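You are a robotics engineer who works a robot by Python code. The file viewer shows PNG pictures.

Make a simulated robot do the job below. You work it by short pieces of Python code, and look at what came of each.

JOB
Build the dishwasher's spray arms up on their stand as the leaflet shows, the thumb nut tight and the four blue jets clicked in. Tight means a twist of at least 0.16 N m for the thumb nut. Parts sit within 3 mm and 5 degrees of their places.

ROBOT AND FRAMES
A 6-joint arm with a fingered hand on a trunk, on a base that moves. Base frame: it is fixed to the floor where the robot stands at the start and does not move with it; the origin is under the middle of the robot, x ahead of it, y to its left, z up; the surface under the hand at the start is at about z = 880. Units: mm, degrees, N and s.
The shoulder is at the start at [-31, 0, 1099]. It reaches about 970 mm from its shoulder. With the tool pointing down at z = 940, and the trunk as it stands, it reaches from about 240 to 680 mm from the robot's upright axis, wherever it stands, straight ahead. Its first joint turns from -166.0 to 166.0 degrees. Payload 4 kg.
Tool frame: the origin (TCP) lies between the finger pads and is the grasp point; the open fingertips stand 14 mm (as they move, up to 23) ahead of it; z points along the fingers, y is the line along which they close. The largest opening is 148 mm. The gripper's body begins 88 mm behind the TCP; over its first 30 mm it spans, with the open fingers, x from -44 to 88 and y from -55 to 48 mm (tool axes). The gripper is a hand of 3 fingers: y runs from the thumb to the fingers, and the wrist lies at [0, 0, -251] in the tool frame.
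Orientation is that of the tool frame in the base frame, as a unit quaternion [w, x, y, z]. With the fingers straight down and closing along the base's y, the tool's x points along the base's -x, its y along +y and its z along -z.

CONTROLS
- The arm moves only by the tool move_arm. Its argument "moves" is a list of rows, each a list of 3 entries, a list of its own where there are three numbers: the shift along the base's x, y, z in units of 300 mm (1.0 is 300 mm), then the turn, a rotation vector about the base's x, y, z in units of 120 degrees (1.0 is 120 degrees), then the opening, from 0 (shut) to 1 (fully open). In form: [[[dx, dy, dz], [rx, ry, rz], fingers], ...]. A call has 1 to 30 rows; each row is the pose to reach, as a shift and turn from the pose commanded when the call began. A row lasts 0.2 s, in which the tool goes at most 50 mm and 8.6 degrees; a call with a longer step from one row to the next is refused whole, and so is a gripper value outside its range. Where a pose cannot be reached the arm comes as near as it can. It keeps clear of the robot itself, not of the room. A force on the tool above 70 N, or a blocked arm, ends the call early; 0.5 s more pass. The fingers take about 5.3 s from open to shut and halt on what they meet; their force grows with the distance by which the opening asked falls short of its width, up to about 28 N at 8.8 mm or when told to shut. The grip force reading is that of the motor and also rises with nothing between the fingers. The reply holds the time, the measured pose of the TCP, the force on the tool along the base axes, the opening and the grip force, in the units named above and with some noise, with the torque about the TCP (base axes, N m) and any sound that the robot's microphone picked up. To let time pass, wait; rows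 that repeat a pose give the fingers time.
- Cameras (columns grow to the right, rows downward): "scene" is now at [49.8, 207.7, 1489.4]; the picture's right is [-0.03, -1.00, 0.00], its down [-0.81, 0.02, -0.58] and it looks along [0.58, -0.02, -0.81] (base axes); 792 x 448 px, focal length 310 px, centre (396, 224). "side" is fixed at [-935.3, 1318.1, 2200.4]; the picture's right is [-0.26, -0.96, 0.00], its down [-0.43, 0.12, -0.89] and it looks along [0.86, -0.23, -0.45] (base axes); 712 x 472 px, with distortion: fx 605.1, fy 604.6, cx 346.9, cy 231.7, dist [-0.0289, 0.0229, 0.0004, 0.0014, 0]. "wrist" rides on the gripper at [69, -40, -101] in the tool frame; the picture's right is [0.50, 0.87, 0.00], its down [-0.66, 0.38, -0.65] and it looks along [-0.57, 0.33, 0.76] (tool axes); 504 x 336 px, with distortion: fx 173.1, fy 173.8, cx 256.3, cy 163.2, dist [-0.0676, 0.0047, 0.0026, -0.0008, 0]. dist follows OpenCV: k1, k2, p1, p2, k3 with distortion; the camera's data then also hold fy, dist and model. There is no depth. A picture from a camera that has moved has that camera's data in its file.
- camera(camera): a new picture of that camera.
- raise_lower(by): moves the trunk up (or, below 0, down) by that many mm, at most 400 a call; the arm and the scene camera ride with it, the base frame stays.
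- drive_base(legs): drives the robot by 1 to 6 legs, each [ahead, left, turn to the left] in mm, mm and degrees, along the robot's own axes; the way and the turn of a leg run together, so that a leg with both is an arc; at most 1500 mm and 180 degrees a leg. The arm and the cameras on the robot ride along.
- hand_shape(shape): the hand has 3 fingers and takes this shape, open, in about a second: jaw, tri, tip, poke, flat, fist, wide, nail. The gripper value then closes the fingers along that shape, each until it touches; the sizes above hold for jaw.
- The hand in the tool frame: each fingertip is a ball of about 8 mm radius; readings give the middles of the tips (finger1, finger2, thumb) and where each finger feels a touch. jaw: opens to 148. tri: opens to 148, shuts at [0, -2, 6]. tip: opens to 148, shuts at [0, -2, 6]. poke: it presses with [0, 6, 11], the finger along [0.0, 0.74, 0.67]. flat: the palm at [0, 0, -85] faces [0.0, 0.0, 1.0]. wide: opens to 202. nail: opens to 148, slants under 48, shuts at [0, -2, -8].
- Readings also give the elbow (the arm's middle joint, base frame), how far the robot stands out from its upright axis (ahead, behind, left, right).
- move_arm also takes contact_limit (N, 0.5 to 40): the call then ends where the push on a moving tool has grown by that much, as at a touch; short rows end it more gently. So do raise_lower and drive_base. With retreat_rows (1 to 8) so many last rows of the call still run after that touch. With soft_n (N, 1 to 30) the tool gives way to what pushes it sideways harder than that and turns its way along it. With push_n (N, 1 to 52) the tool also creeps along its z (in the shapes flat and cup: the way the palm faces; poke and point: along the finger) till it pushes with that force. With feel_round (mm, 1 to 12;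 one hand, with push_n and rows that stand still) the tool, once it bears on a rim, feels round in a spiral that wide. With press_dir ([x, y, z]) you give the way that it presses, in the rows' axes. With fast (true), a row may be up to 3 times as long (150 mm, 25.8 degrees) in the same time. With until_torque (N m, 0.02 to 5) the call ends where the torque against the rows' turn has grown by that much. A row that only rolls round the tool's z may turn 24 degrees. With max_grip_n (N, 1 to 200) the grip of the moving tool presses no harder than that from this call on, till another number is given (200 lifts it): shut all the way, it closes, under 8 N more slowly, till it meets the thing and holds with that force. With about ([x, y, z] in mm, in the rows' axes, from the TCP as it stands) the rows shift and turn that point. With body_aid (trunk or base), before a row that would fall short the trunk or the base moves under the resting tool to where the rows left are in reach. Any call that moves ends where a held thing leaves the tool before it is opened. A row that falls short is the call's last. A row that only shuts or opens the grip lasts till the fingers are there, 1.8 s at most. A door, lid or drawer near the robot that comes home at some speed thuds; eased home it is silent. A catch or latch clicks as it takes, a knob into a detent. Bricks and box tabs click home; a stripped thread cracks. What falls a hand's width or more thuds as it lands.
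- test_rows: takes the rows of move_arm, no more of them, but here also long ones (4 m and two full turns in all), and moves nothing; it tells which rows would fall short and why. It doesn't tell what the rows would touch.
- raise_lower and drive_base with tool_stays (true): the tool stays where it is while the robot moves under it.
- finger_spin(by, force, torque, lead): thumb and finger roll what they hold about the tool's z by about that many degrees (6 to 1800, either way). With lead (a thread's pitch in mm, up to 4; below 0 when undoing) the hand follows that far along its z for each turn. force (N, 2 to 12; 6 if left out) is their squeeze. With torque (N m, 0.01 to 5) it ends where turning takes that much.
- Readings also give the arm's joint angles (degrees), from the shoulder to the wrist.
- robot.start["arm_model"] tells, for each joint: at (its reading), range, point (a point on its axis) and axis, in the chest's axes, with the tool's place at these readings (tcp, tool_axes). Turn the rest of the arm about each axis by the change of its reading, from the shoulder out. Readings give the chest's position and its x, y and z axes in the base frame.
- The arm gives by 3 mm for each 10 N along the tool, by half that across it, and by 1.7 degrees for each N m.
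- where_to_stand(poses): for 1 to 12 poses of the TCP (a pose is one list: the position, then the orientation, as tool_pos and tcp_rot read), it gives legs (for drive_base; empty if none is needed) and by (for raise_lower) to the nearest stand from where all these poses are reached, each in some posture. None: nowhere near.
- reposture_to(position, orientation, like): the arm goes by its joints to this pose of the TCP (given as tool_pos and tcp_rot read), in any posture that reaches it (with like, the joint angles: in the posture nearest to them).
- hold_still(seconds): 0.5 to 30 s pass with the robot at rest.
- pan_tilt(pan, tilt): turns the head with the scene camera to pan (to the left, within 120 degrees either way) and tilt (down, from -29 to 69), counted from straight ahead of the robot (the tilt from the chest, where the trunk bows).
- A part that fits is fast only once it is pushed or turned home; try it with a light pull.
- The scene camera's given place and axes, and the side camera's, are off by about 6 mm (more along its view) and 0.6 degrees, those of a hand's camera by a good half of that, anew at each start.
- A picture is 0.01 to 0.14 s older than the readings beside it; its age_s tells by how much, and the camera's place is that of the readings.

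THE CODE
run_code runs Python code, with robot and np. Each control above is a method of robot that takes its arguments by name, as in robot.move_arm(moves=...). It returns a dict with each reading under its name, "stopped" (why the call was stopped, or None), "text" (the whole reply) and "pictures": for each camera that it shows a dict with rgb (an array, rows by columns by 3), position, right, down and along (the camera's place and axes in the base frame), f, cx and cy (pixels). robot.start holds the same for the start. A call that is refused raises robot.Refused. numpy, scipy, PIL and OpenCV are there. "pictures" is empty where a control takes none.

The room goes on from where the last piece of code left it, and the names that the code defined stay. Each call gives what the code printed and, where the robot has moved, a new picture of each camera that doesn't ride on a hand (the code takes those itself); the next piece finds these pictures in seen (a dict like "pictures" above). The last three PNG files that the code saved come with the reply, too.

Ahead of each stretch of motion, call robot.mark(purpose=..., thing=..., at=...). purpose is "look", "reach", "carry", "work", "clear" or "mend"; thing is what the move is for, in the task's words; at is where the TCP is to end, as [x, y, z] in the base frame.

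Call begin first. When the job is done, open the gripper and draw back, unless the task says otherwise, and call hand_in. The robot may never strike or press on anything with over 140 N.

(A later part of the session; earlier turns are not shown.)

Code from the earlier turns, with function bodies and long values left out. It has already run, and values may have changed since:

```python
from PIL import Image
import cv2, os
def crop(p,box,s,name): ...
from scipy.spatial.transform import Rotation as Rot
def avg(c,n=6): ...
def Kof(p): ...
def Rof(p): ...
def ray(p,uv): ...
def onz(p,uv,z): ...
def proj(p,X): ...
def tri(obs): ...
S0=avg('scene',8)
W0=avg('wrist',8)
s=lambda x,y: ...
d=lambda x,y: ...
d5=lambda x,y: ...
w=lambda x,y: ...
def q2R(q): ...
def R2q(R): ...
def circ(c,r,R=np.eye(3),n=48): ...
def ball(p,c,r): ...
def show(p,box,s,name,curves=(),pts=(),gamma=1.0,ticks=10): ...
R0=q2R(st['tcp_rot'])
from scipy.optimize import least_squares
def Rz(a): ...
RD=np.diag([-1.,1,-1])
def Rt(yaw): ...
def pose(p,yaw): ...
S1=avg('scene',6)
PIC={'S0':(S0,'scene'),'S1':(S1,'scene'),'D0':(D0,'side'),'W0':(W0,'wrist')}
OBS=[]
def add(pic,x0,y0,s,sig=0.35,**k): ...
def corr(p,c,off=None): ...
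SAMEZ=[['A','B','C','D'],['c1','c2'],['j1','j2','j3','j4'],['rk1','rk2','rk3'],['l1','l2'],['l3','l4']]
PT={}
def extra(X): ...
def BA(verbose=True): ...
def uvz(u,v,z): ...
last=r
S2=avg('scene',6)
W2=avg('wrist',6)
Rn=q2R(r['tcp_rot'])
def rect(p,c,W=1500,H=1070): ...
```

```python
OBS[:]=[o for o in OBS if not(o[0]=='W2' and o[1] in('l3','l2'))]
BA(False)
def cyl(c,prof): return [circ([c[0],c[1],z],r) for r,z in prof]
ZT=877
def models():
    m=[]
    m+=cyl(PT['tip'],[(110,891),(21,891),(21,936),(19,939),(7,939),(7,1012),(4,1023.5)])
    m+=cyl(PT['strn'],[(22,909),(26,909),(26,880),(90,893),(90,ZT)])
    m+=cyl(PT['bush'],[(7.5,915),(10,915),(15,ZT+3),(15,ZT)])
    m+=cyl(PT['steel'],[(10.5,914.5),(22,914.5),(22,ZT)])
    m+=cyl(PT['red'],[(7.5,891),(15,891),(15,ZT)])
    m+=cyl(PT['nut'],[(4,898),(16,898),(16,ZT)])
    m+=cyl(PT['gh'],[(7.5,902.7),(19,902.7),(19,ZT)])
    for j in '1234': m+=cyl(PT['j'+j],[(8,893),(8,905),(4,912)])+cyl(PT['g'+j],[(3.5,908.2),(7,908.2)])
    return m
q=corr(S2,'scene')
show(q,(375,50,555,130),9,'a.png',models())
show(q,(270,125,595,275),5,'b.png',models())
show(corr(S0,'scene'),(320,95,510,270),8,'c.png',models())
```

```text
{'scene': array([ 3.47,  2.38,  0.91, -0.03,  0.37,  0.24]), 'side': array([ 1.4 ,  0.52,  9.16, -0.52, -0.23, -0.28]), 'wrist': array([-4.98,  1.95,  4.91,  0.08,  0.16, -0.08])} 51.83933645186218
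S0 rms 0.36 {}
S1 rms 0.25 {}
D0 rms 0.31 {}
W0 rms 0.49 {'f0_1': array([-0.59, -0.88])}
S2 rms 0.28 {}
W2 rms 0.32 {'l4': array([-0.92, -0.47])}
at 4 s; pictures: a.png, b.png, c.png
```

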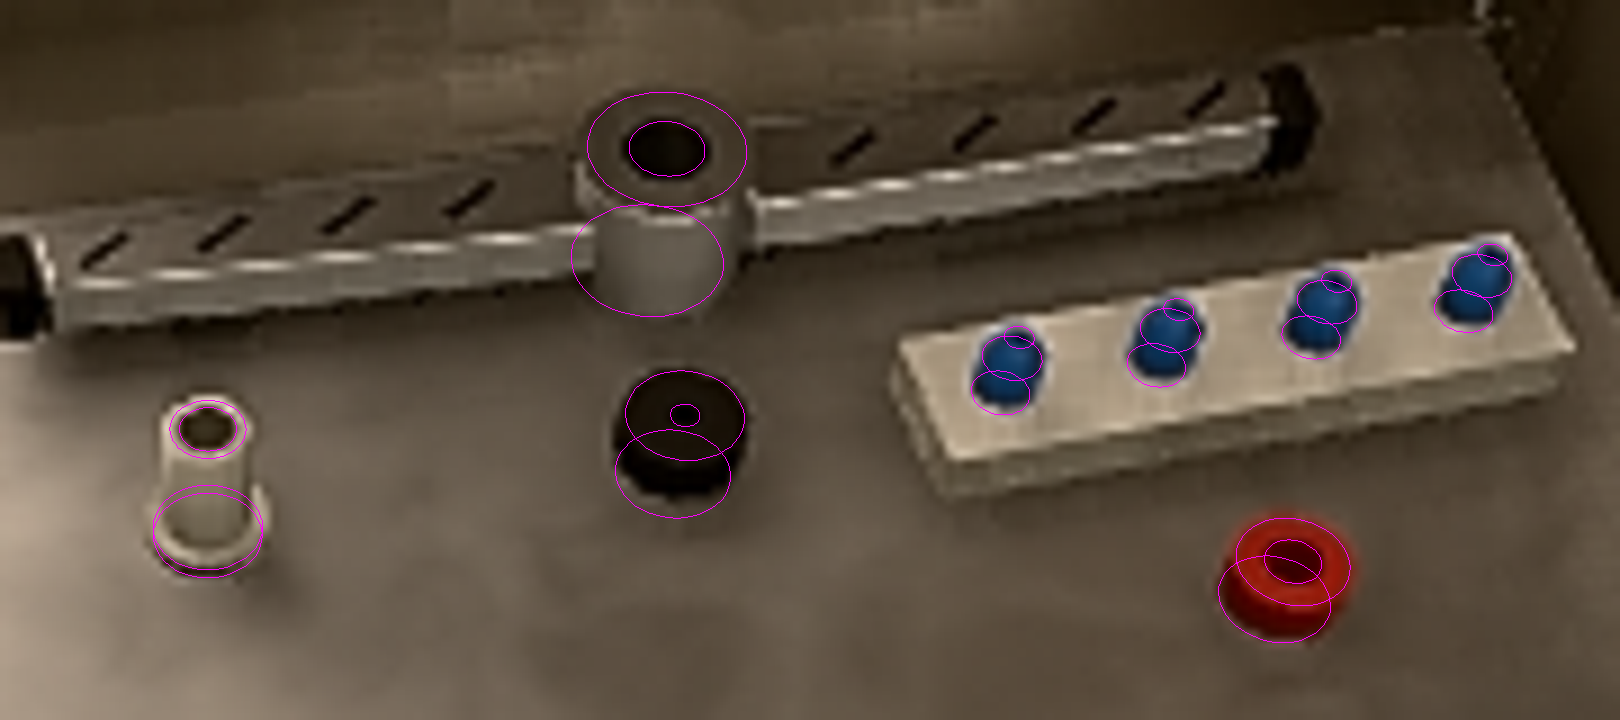

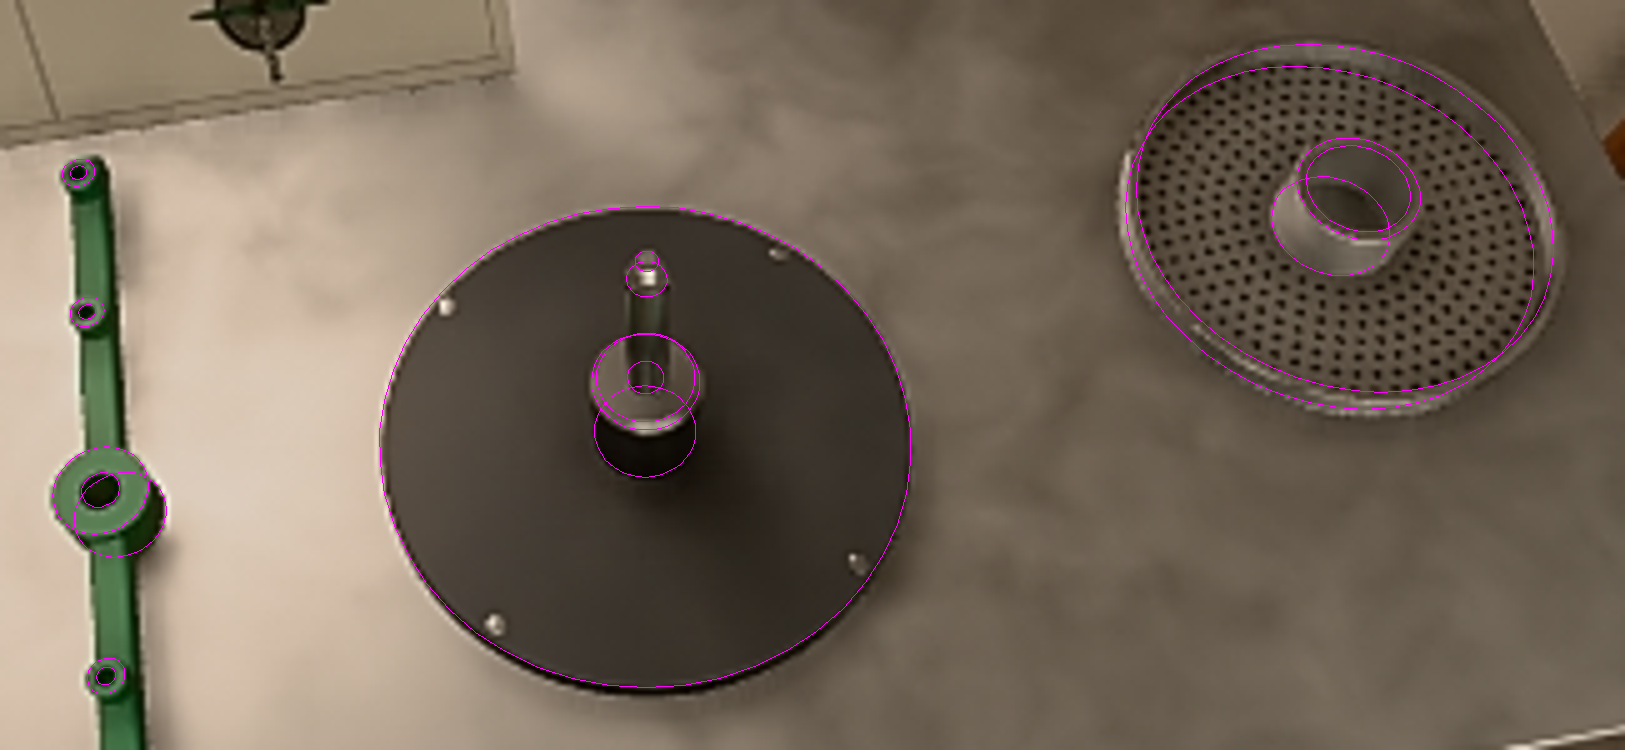

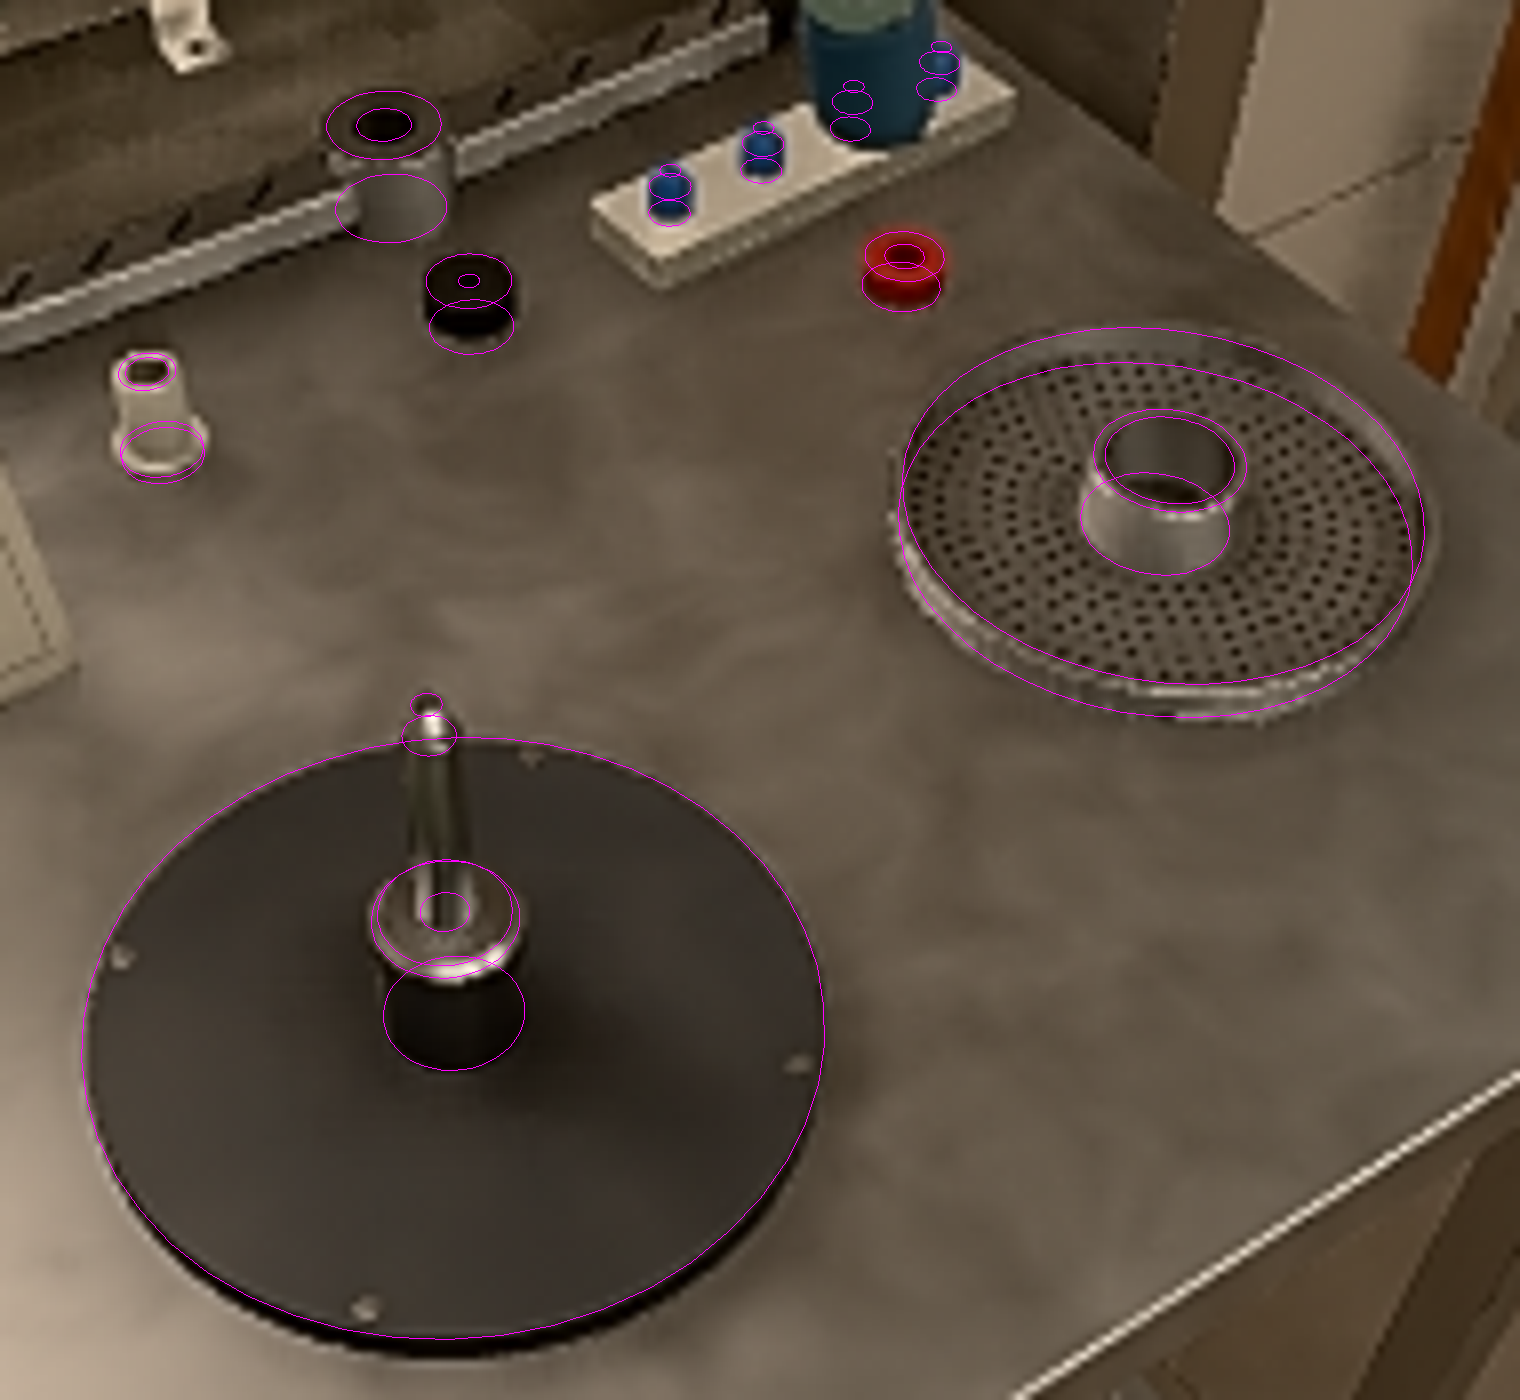

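```python
from scipy.interpolate import PchipInterpolator
MOUNT=np.array([69.3,-40.,-101.]);
a_=np.radians(40.7)
RM=Rof(W2)@Rn; RM=(RM+Rof(W0)@R0)/2; u_,_,v_=np.linalg.svd(RM);RM=u_@v_;print(RM.round(4))
LOG=[]
def yawof(R):
    M=R@RD.T; return float(np.degrees(np.arctan2(M[1,0]-M[0,1],M[0,0]+M[1,1])))
def campose(p):
    R=Rof(p).T@RM;u_,_,v_=np.linalg.svd(R);R=u_@v_
    return np.array(p['position'])-R@MOUNT,R
def now():
    return campose(robot.camera(camera='wrist')['pictures']['wrist'])
def rep(r):
    global last
    last=r;T,R=now();LOG.append((T,R,{k:v for k,v in r.items() if k!='pictures'}))
    skip=('elbow','trunk travel','robot x','stands out','chest axes','head pan','shape','tcp_rot')
    print('; '.join(l for l in r['text'].split('\n') if not l.startswith(skip)))
    print('  => T',T,'yaw %.2f'%yawof(R),'tilt',np.degrees(R[:2,2]),'stopped',r['stopped'])
    return r
def rounded(P,rad):
    P=[np.array(p,float) for p in P];out=[P[0]]
    for i in range(1,len(P)-1):
        a,b=P[i-1]-P[i],P[i+1]-P[i];la,lb=np.linalg.norm(a),np.linalg.norm(b)
        rr=rad[i-1] if hasattr(rad,'__len__') else rad
        A=P[i]+a/la*min(rr,la*(0.95 if i==1 else .5));B=P[i]+b/lb*min(rr,lb*(0.95 if i==len(P)-2 else .5))
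        out+=[(1-t)**2*A+2*t*(1-t)*P[i]+t*t*B for t in np.linspace(0,1,15)]
    out.append(P[-1]);return np.array(out)
G=1.0
def plan(way,yaw=None,g=None,vmax=42,rad=50,yr=(0,1),gr=(0,1),nmin=2,Rend=None):
    T,R=now();P=rounded([T]+list(way),rad)
    sl=np.r_[0,np.cumsum(np.linalg.norm(np.diff(P,axis=0),axis=1))+1e-9*np.arange(1,len(P))];L=sl[-1]
    Re=Rend if Rend is not None else (R if yaw is None else Rt(yaw))
    rv=np.degrees(Rot.from_matrix(Re@R.T).as_rotvec())
    g=G if g is None else g
    sm=lambda x:(lambda y:y*y*(3-2*y))(np.clip(x,0,1))
    for n in range(nmin,31):
        t=np.linspace(0,1,400);v=np.minimum(1,np.minimum(t,1-t)/0.28);f=np.cumsum(v);f/=f[-1]
        f=np.interp(np.arange(0,n+1)/n,t,f)
        X=np.c_[[np.interp(f*L,sl,P[:,k]) for k in range(3)]].T
        w=np.clip((f-yr[0])/(yr[1]-yr[0]),0,1); w=0.6*w+0.4*sm(w)
        if np.linalg.norm(np.diff(X,axis=0),axis=1).max()<=vmax and np.diff(w).max()*np.linalg.norm(rv)<=8.3: break
    gg=G+(g-G)*np.clip((np.arange(n+1)/n-gr[0])/(gr[1]-gr[0]),0,1)
    return [[[float(x) for x in (X[i]-T)/300],[float(x) for x in rv*w[i]/120],float(gg[i])] for i in range(1,n+1)]
def go(way,yaw=None,g=None,vmax=42,rad=50,yr=(0,1),gr=(0,1),nmin=2,Rend=None,**kw):
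    global G
    rows=plan(way,yaw,g,vmax,rad,yr,gr,nmin,Rend);G=rows[-1][2]
    return rep(robot.move_arm(moves=rows,**kw))
def grip(g,n=1,**kw):
    global G
    G=g;return rep(robot.move_arm(moves=[[[0,0,0],[0,0,0],g]]*n,**kw))
def mark(pu,th,at): robot.mark(purpose=pu,thing=th,at=[float(x) for x in at])
def at(p,z): return np.array([p[0],p[1],z],float)
mark('reach','strainer',at(PT['strn'],912))
rep(robot.hand_shape(shape='tip'))
r=go([at(PT['strn'],1060),at(PT['strn'],965)],yaw=2.5,g=76/148,rad=90,gr=(0,0.9))
print(r['pictures'].keys())
W3=avg('wrist',4);S3=avg('scene',3)
def tipsW():
    T,R=now();return T+np.array(last['fingertips'])@R.T
q=corr(W3,'wrist');show(q,(0,0,504,336),3,'a.png',models()+[ball(q,t,8) for t in tipsW()])
```

```text
[[ 0.5   0.87 -0.  ]
 [-0.66  0.38 -0.65]
 [-0.57  0.33  0.76]]
time: 4.5; tool_pos: [467.2, 364.2, 1288.6]; ft_force: [-0.5, 0.2, -0.1]; torque: [-0.02, 0.0, -0.02]; finger_gap: 147.9; finger_force: 0.1; fingertips: [[71.3, 40.2, 5.7], [-70.7, 40.6, 6.6], [-0.1, -82.8, 5.8]]; joint angles: [-38.0, 5.4, 0.0, 69.8, -5.5, 97.7, -53.1]; chest position: [262.1, -72.4, 1104.3]
  => T [ 467.81  363.31 1289.95] yaw 34.06 tilt [0.17 0.04] stopped None
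time: 8.6; tool_pos: [699.8, 0.8, 962.7]; ft_force: [0.3, 0.1, 0.9]; torque: [0.02, -0.02, 0.05]; finger_gap: 75.6; finger_force: 0.1; fingertips: [[40.3, 23.2, 6.2], [-39.8, 22.5, 6.8], [0.6, -46.0, 6.3]]; joint angles: [27.9, 10.8, 0.0, 118.5, 6.0, 43.1, -90.7]; joints allow a turn about the tool's z of: [260.0, -80.0]; chest position: [262.1, -72.4, 1104.3]
  => T [700.18  -0.67 963.81] yaw 2.66 tilt [ 0.06 -0.08] stopped None
dict_keys([])
at 9 s; pictures: scene, side, a.png
```

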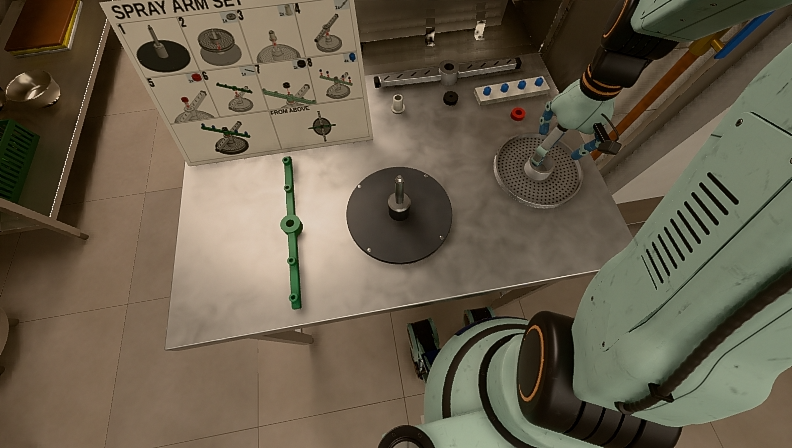

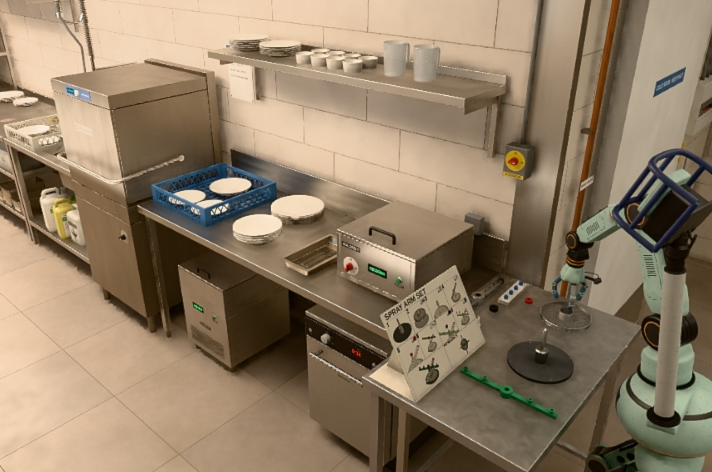

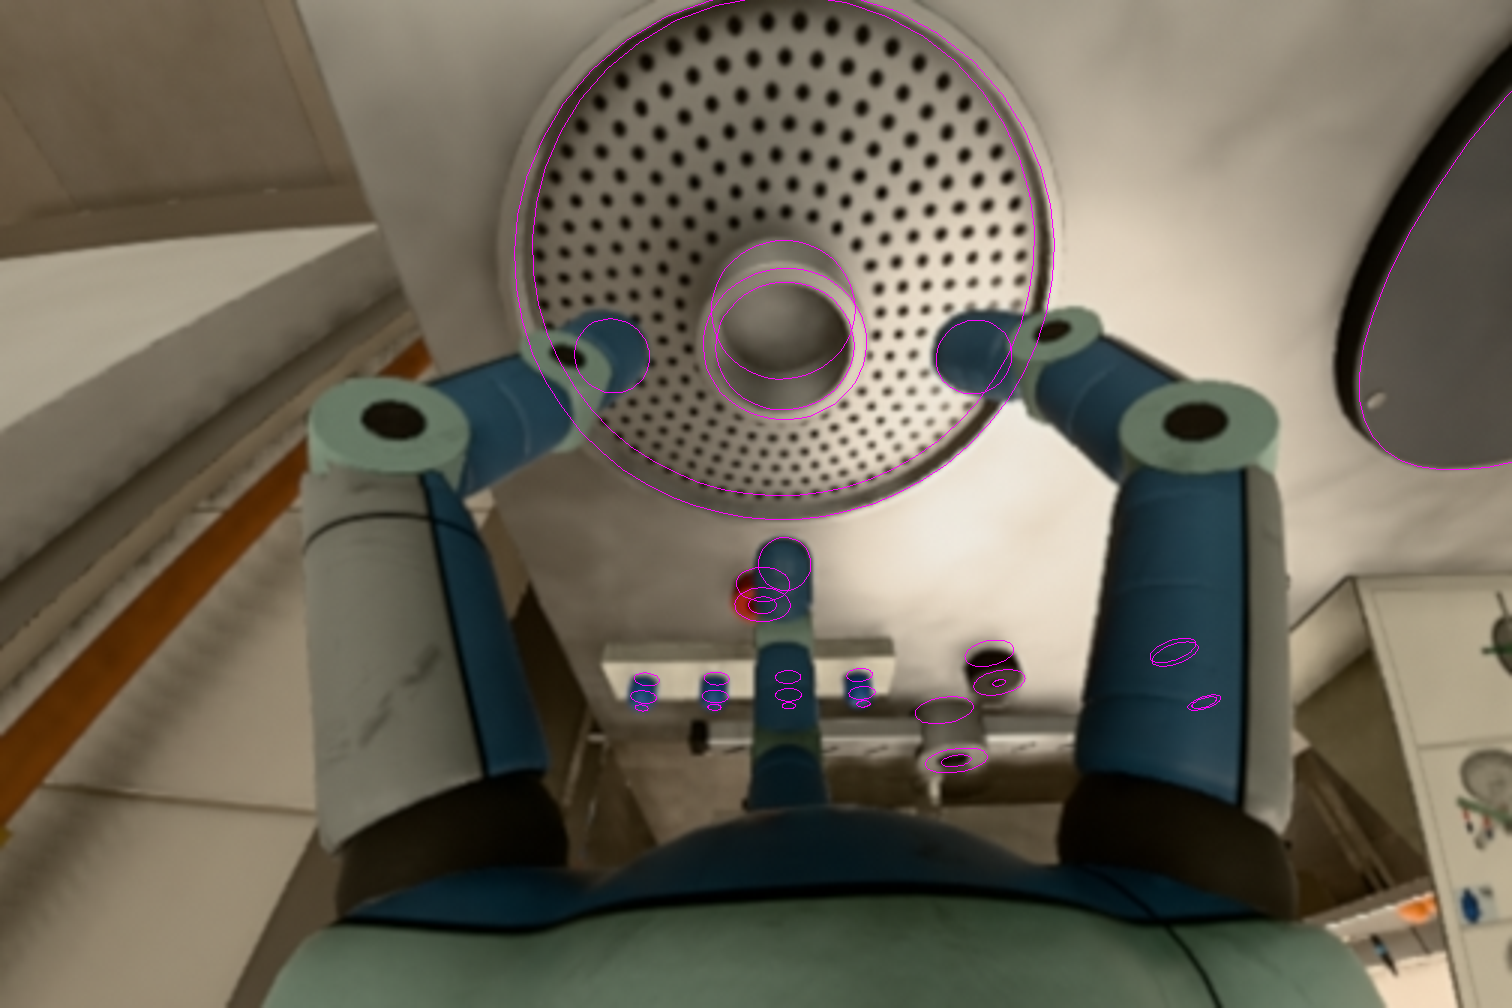

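```python
from scipy.ndimage import map_coordinates, gaussian_filter
def edges(p,curve,w=2.5,sign=0,chan=None,minc=3):
    uv=proj(p,curve);t=np.gradient(uv,axis=0);t/=np.linalg.norm(t,axis=1)[:,None];n=np.c_[t[:,1],-t[:,0]]
    a=p['rgb'].astype(float)
    ims=[a@np.array(chan,float)] if chan is not None else [a[...,k] for k in range(3)]
    ss=np.arange(-w,w+.01,.1);out=[]
    ims=[gaussian_filter(im,0.5) for im in ims]
    Pp=uv[:,None,:]+ss[None,:,None]*n[:,None,:]
    gs=[]
    for im in ims:
        f=lambda Q:map_coordinates(im,[Q[...,1]-.5,Q[...,0]-.5],order=3,mode='nearest')
        gs.append(f(Pp+.5*n[:,None,:])-f(Pp-.5*n[:,None,:]))
    g=np.sqrt(np.mean(np.square(gs),0)) if sign==0 else sign*np.mean(gs,0)
    k=g.argmax(1);m=g.max(1);ok=(k>0)&(k<len(ss)-1)&(m>minc)
    return uv+ss[k][:,None]*n,n,ok
def fit(model,x0,w=(3,1.5),prior=None,verbose=True):
    # model(x)-> list of (picture,curve,kwargs)
    x=np.array(x0,float);x00=x.copy()
    for ww in w:
        E=[edges(p,c,ww,**k) for p,c,k in model(x)]
        def f(x):
            e=np.concatenate([(((proj(p,c)-P)*n).sum(1))[ok] for (p,c,k),(P,n,ok) in zip(model(x),E)])
            return e if prior is None else np.r_[e,(x-x00)/np.array(prior)]
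        s_=least_squares(f,x,loss='soft_l1',f_scale=0.3);x=s_.x
    if verbose: print('fit',x,'n',len(s_.fun),'med',np.median(np.abs(s_.fun)).round(2))
    return x
qw=corr(W3,'wrist');q2=corr(S2,'scene');q0=corr(S0,'scene')
x=fit(lambda x:[(q,circ(x[:3],x[3]),{}) for q in (qw,q2,q0)],[*PT['strn'],22.5])
x=fit(lambda x:[(qw,circ([x[0],x[1],909],x[2]),{}),(qw,circ([x[0],x[1],909],x[3]),{})],[*PT['strn'][:2],22.5,27],w=(2,1.5))
print(PT['strn'])
show(qw,(170,60,350,210),8,'a.png',[circ([x[0],x[1],909],x[2]),circ([x[0],x[1],909],x[3])]+[ball(qw,t,8) for t in tipsW()])
show(qw,(190,190,380,270),8,'b.png')
q=corr(S3,'scene');show(q,(490,70,630,215),8,'c.png',[ball(q,t,8) for t in tipsW()])
```

```text
fit [701.94  -1.16 905.61  23.01] n 135 med 0.31
fit [700.33  -1.79  22.2   27.86] n 90 med 0.32
[699.49  -1.26 908.99]
at 9 s; pictures: a.png, b.png, c.png
```

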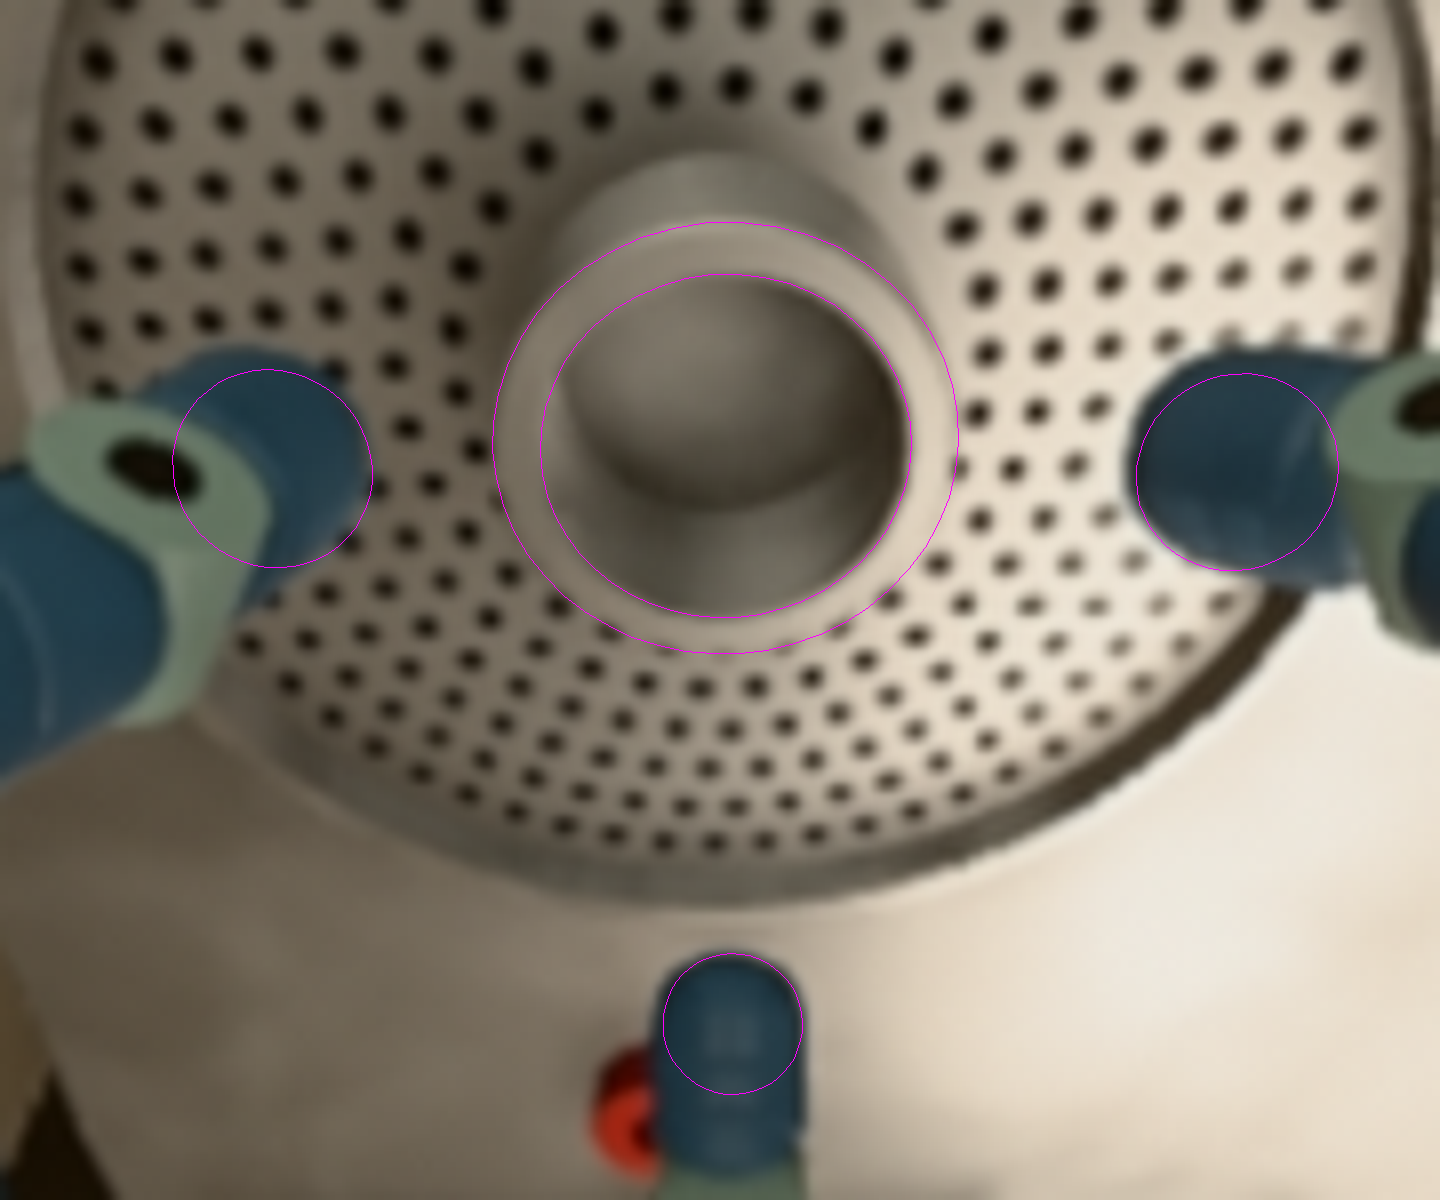

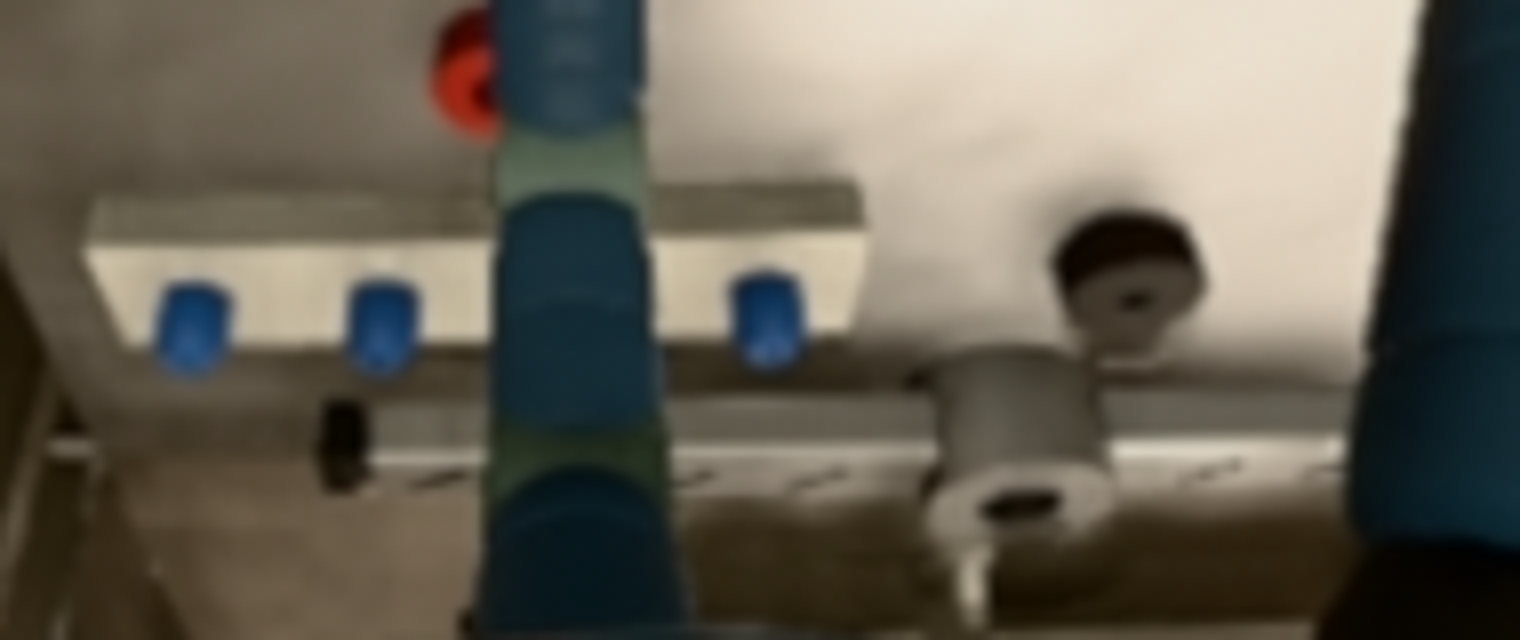

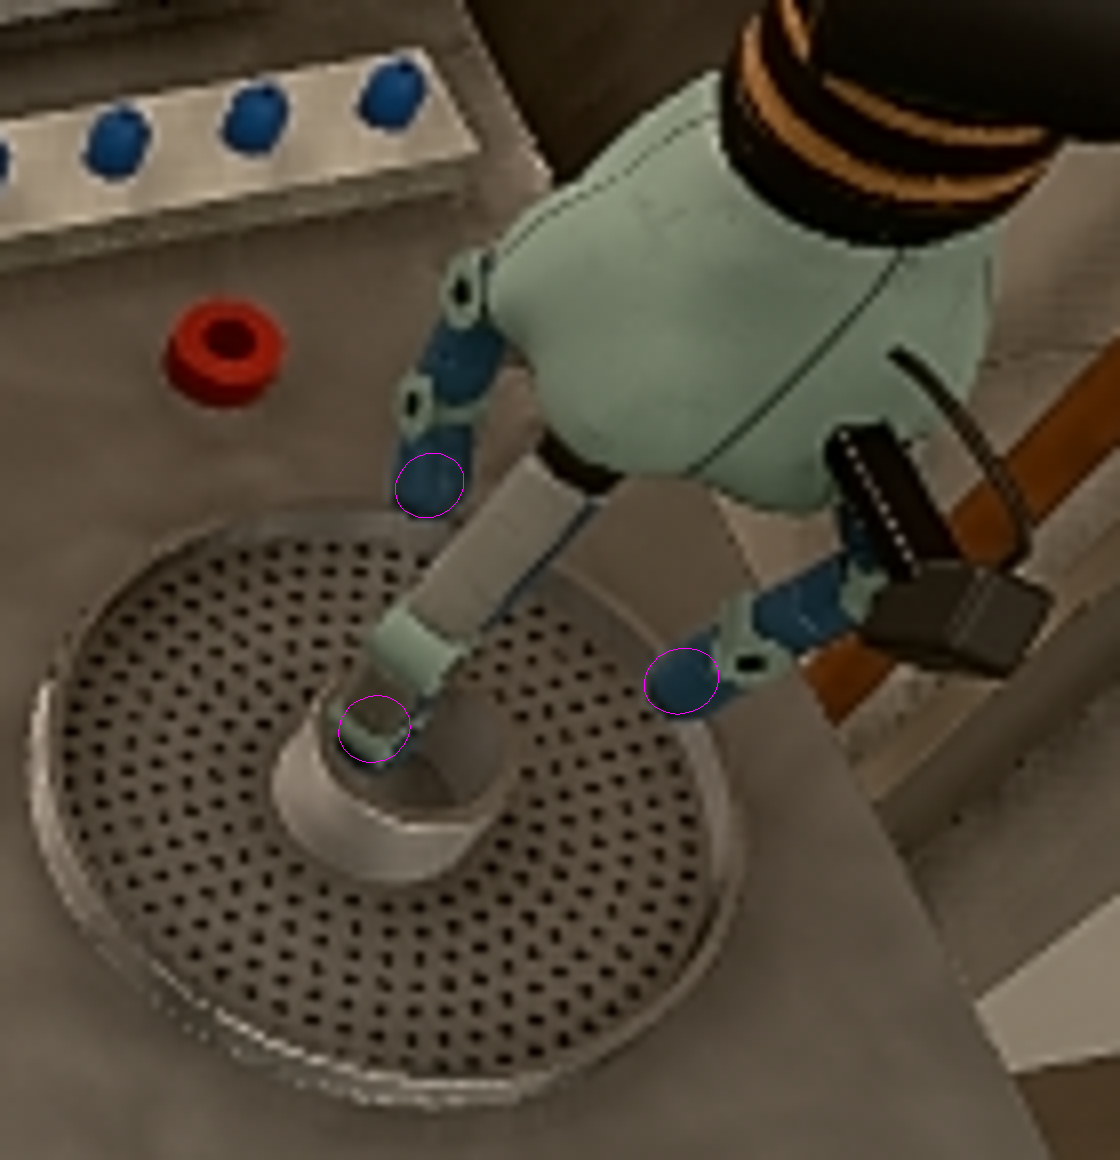

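```python
go([[700.5,-1.6,905.5]],yaw=2.5,vmax=20)
W4=avg('wrist',3)
grip(0.2,max_grip_n=20)
W5=avg('wrist',3)
qw=corr(W4,'wrist');q3=corr(W3,'wrist')
x=fit(lambda x:[(q,circ(x[:3],x[3]),{}) for q in (qw,q3)],[700.5,-1.6,908.5,22.5])
show(qw,(170,80,350,230),6,'a.png',[circ(x[:3],x[3])])
qw=corr(W5,'wrist');show(qw,(170,80,350,230),6,'b.png',[circ(x[:3],x[3])]+[ball(qw,t,8) for t in tipsW()])
```

```text
time: 10.0; tool_pos: [699.2, -1.8, 907.6]; ft_force: [0.1, -0.4, 0.8]; torque: [0.01, 0.01, 0.02]; finger_gap: 75.5; finger_force: 0.2; fingertips: [[40.3, 23.2, 6.2], [-39.8, 22.5, 6.8], [0.6, -46.0, 6.3]]; joint angles: [27.6, 17.3, 0.0, 120.9, 7.2, 34.4, -91.5]; joints allow a turn about the tool's z of: [260.0, -80.0]; chest position: [262.0, -72.4, 1104.3]
  => T [698.95  -0.92 906.07] yaw 2.30 tilt [-0.17 -0.04] stopped None
time: 11.3; tool_pos: [699.3, -1.9, 907.2]; ft_force: [0.1, 0.5, -1.3]; mean force: [0.04, -0.19, 0.38]; torque: [0.01, -0.03, -0.03]; finger_gap: 48.3; finger_force: 19.9; fingertips: [[28.3, 15.8, 6.3], [-29.9, 16.9, 6.2], [-0.2, -30.2, 5.3]]; touch: [[24.6, 13.0, 6.1], [-24.9, 14.8, 5.7], [-1.3, -25.3, 5.9]]; joint angles: [27.6, 17.3, 0.0, 120.9, 7.3, 34.3, -91.5]; joints allow a turn about the tool's z of: [260.0, -80.0]; chest position: [262.1, -72.4, 1104.3]
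  => T [699.08  -0.91 905.7 ] yaw 2.28 tilt [-0.15 -0.02] stopped None
fit [699.35  -0.82 909.77  22.11] n 88 med 0.26
at 11 s; pictures: scene, side, a.png, b.png
```

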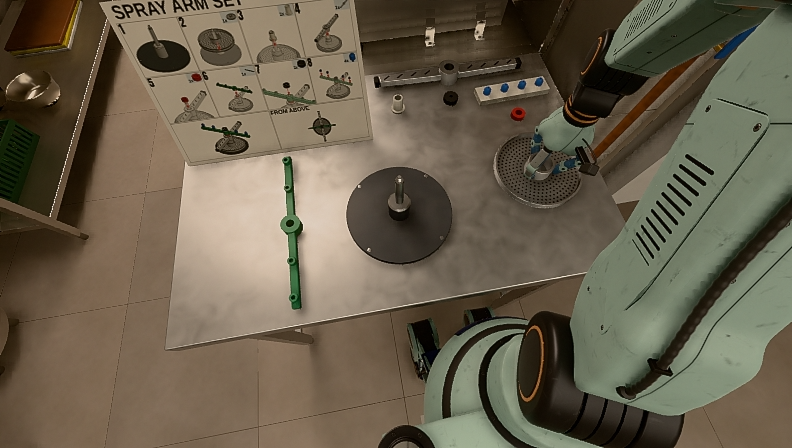

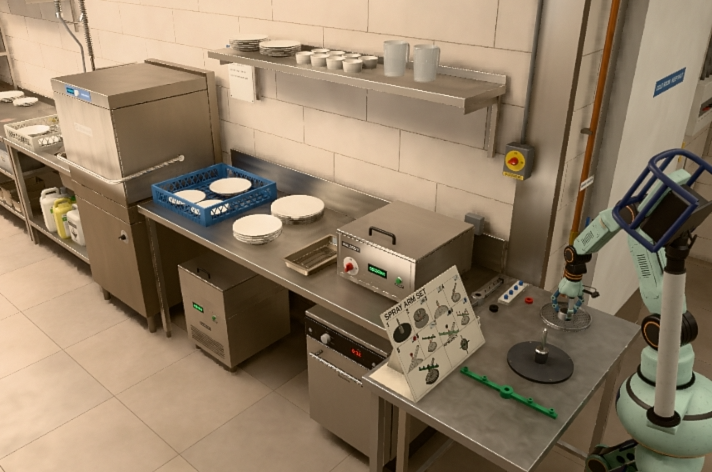

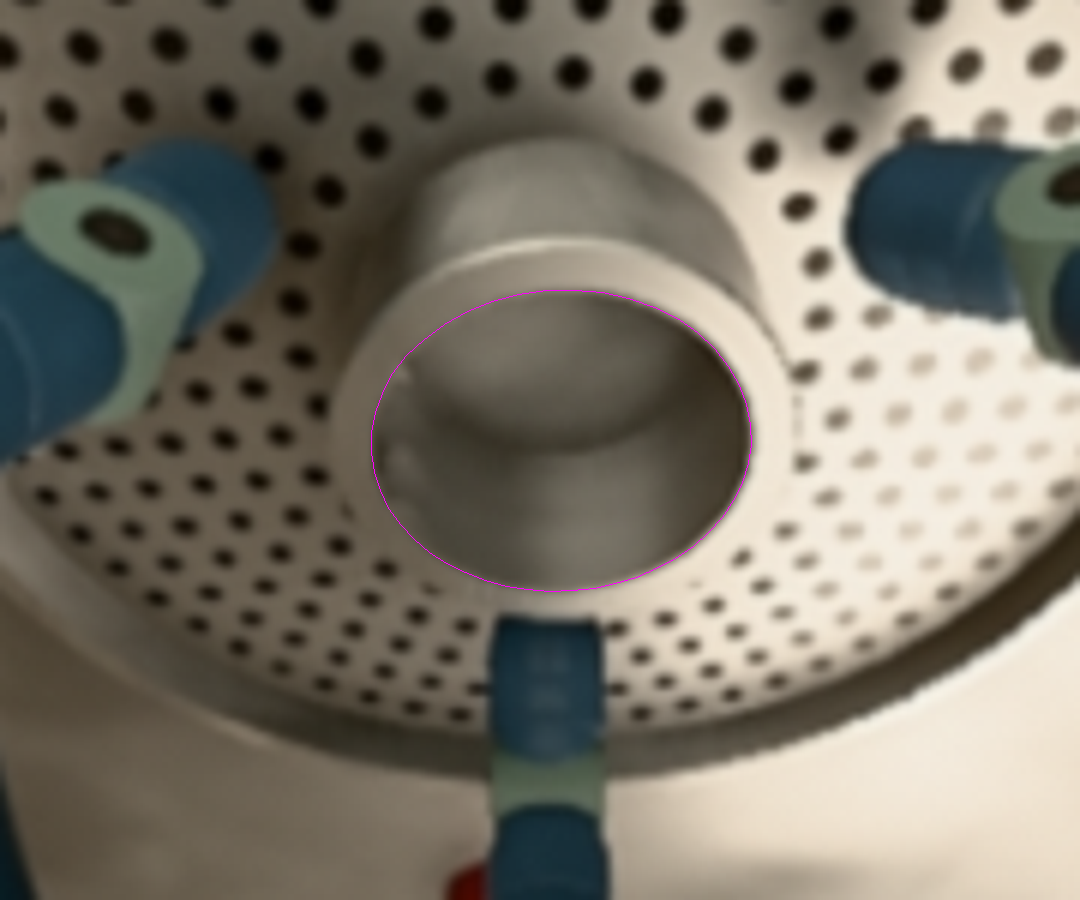

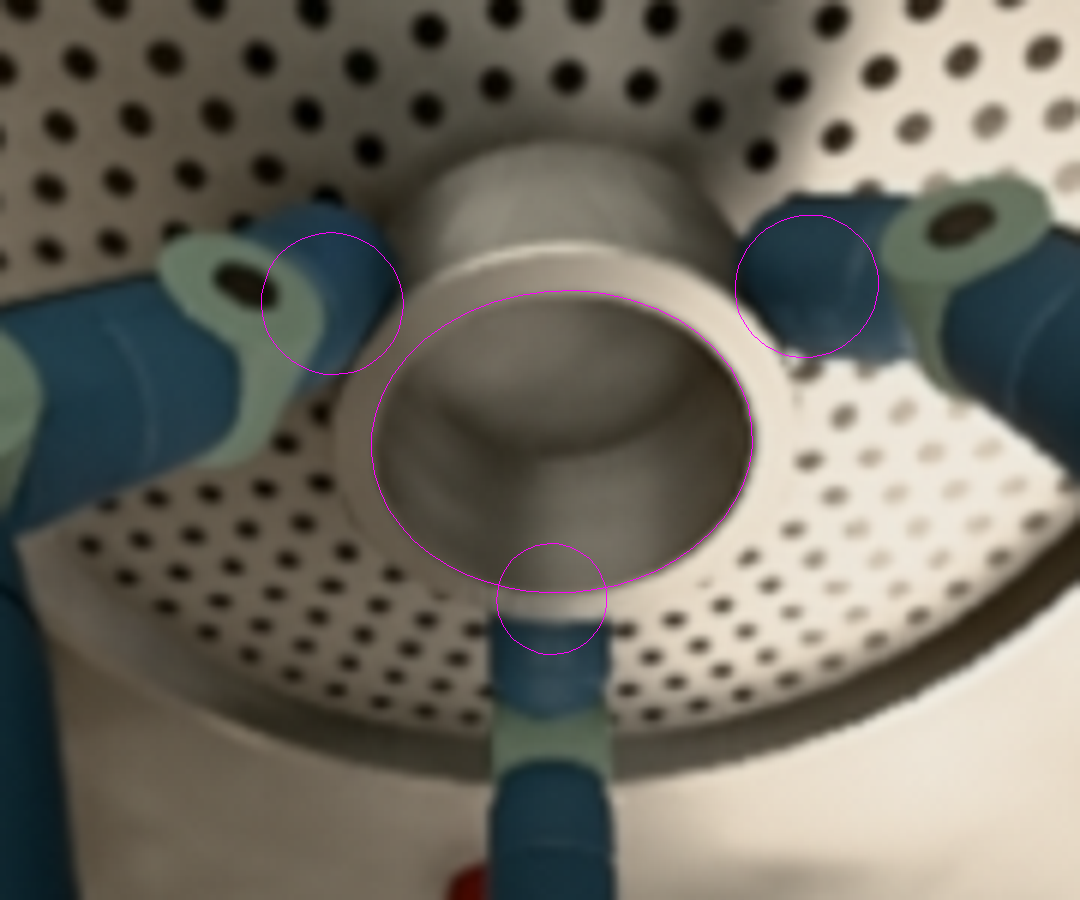

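```python
SP=PT['tip'].copy();print(SP)
mark('carry','strainer',at(SP,942))
T,R=now()
go([at(T,1000),at(SP+(T-SP)*0.55,1092),at(SP,1092),at(SP,1040)],yaw=2.5,rad=[60,60,42],vmax=40)
W6=avg('wrist',4);S6=avg('scene',3)
T,R=now();qw=corr(W6,'wrist')
show(qw,(150,50,370,230),6,'a.png',[circ(T+[0,0,4],22.2)]+cyl(SP,[(4,1023.5),(8,1010)]))
q=corr(S6,'scene');show(q,(320,100,480,280),6,'b.png')
```

```text
[ 483.93  242.   1023.51]
time: 15.0; tool_pos: [484.1, 240.5, 1039.9]; ft_force: [-0.8, 0.3, -2.8]; torque: [0.0, -0.01, 0.0]; finger_gap: 48.3; finger_force: 20.2; fingertips: [[28.3, 18.1, 5.7], [-29.9, 16.9, 6.2], [-0.2, -30.2, 5.3]]; touch: [[23.4, 14.5, 5.4], [-24.8, 15.7, 6.1], [-0.6, -25.9, 6.0]]; joint angles: [-24.0, -4.7, 0.0, 124.2, -4.4, 52.6, -32.1]; joints allow a turn about the tool's z of: [200.0, -140.0]; chest position: [262.2, -72.2, 1104.3]
  => T [ 485.86  240.96 1039.89] yaw 2.74 tilt [ 0.03 -0.06] stopped None
at 15 s; pictures: scene, side, a.png, b.png
```

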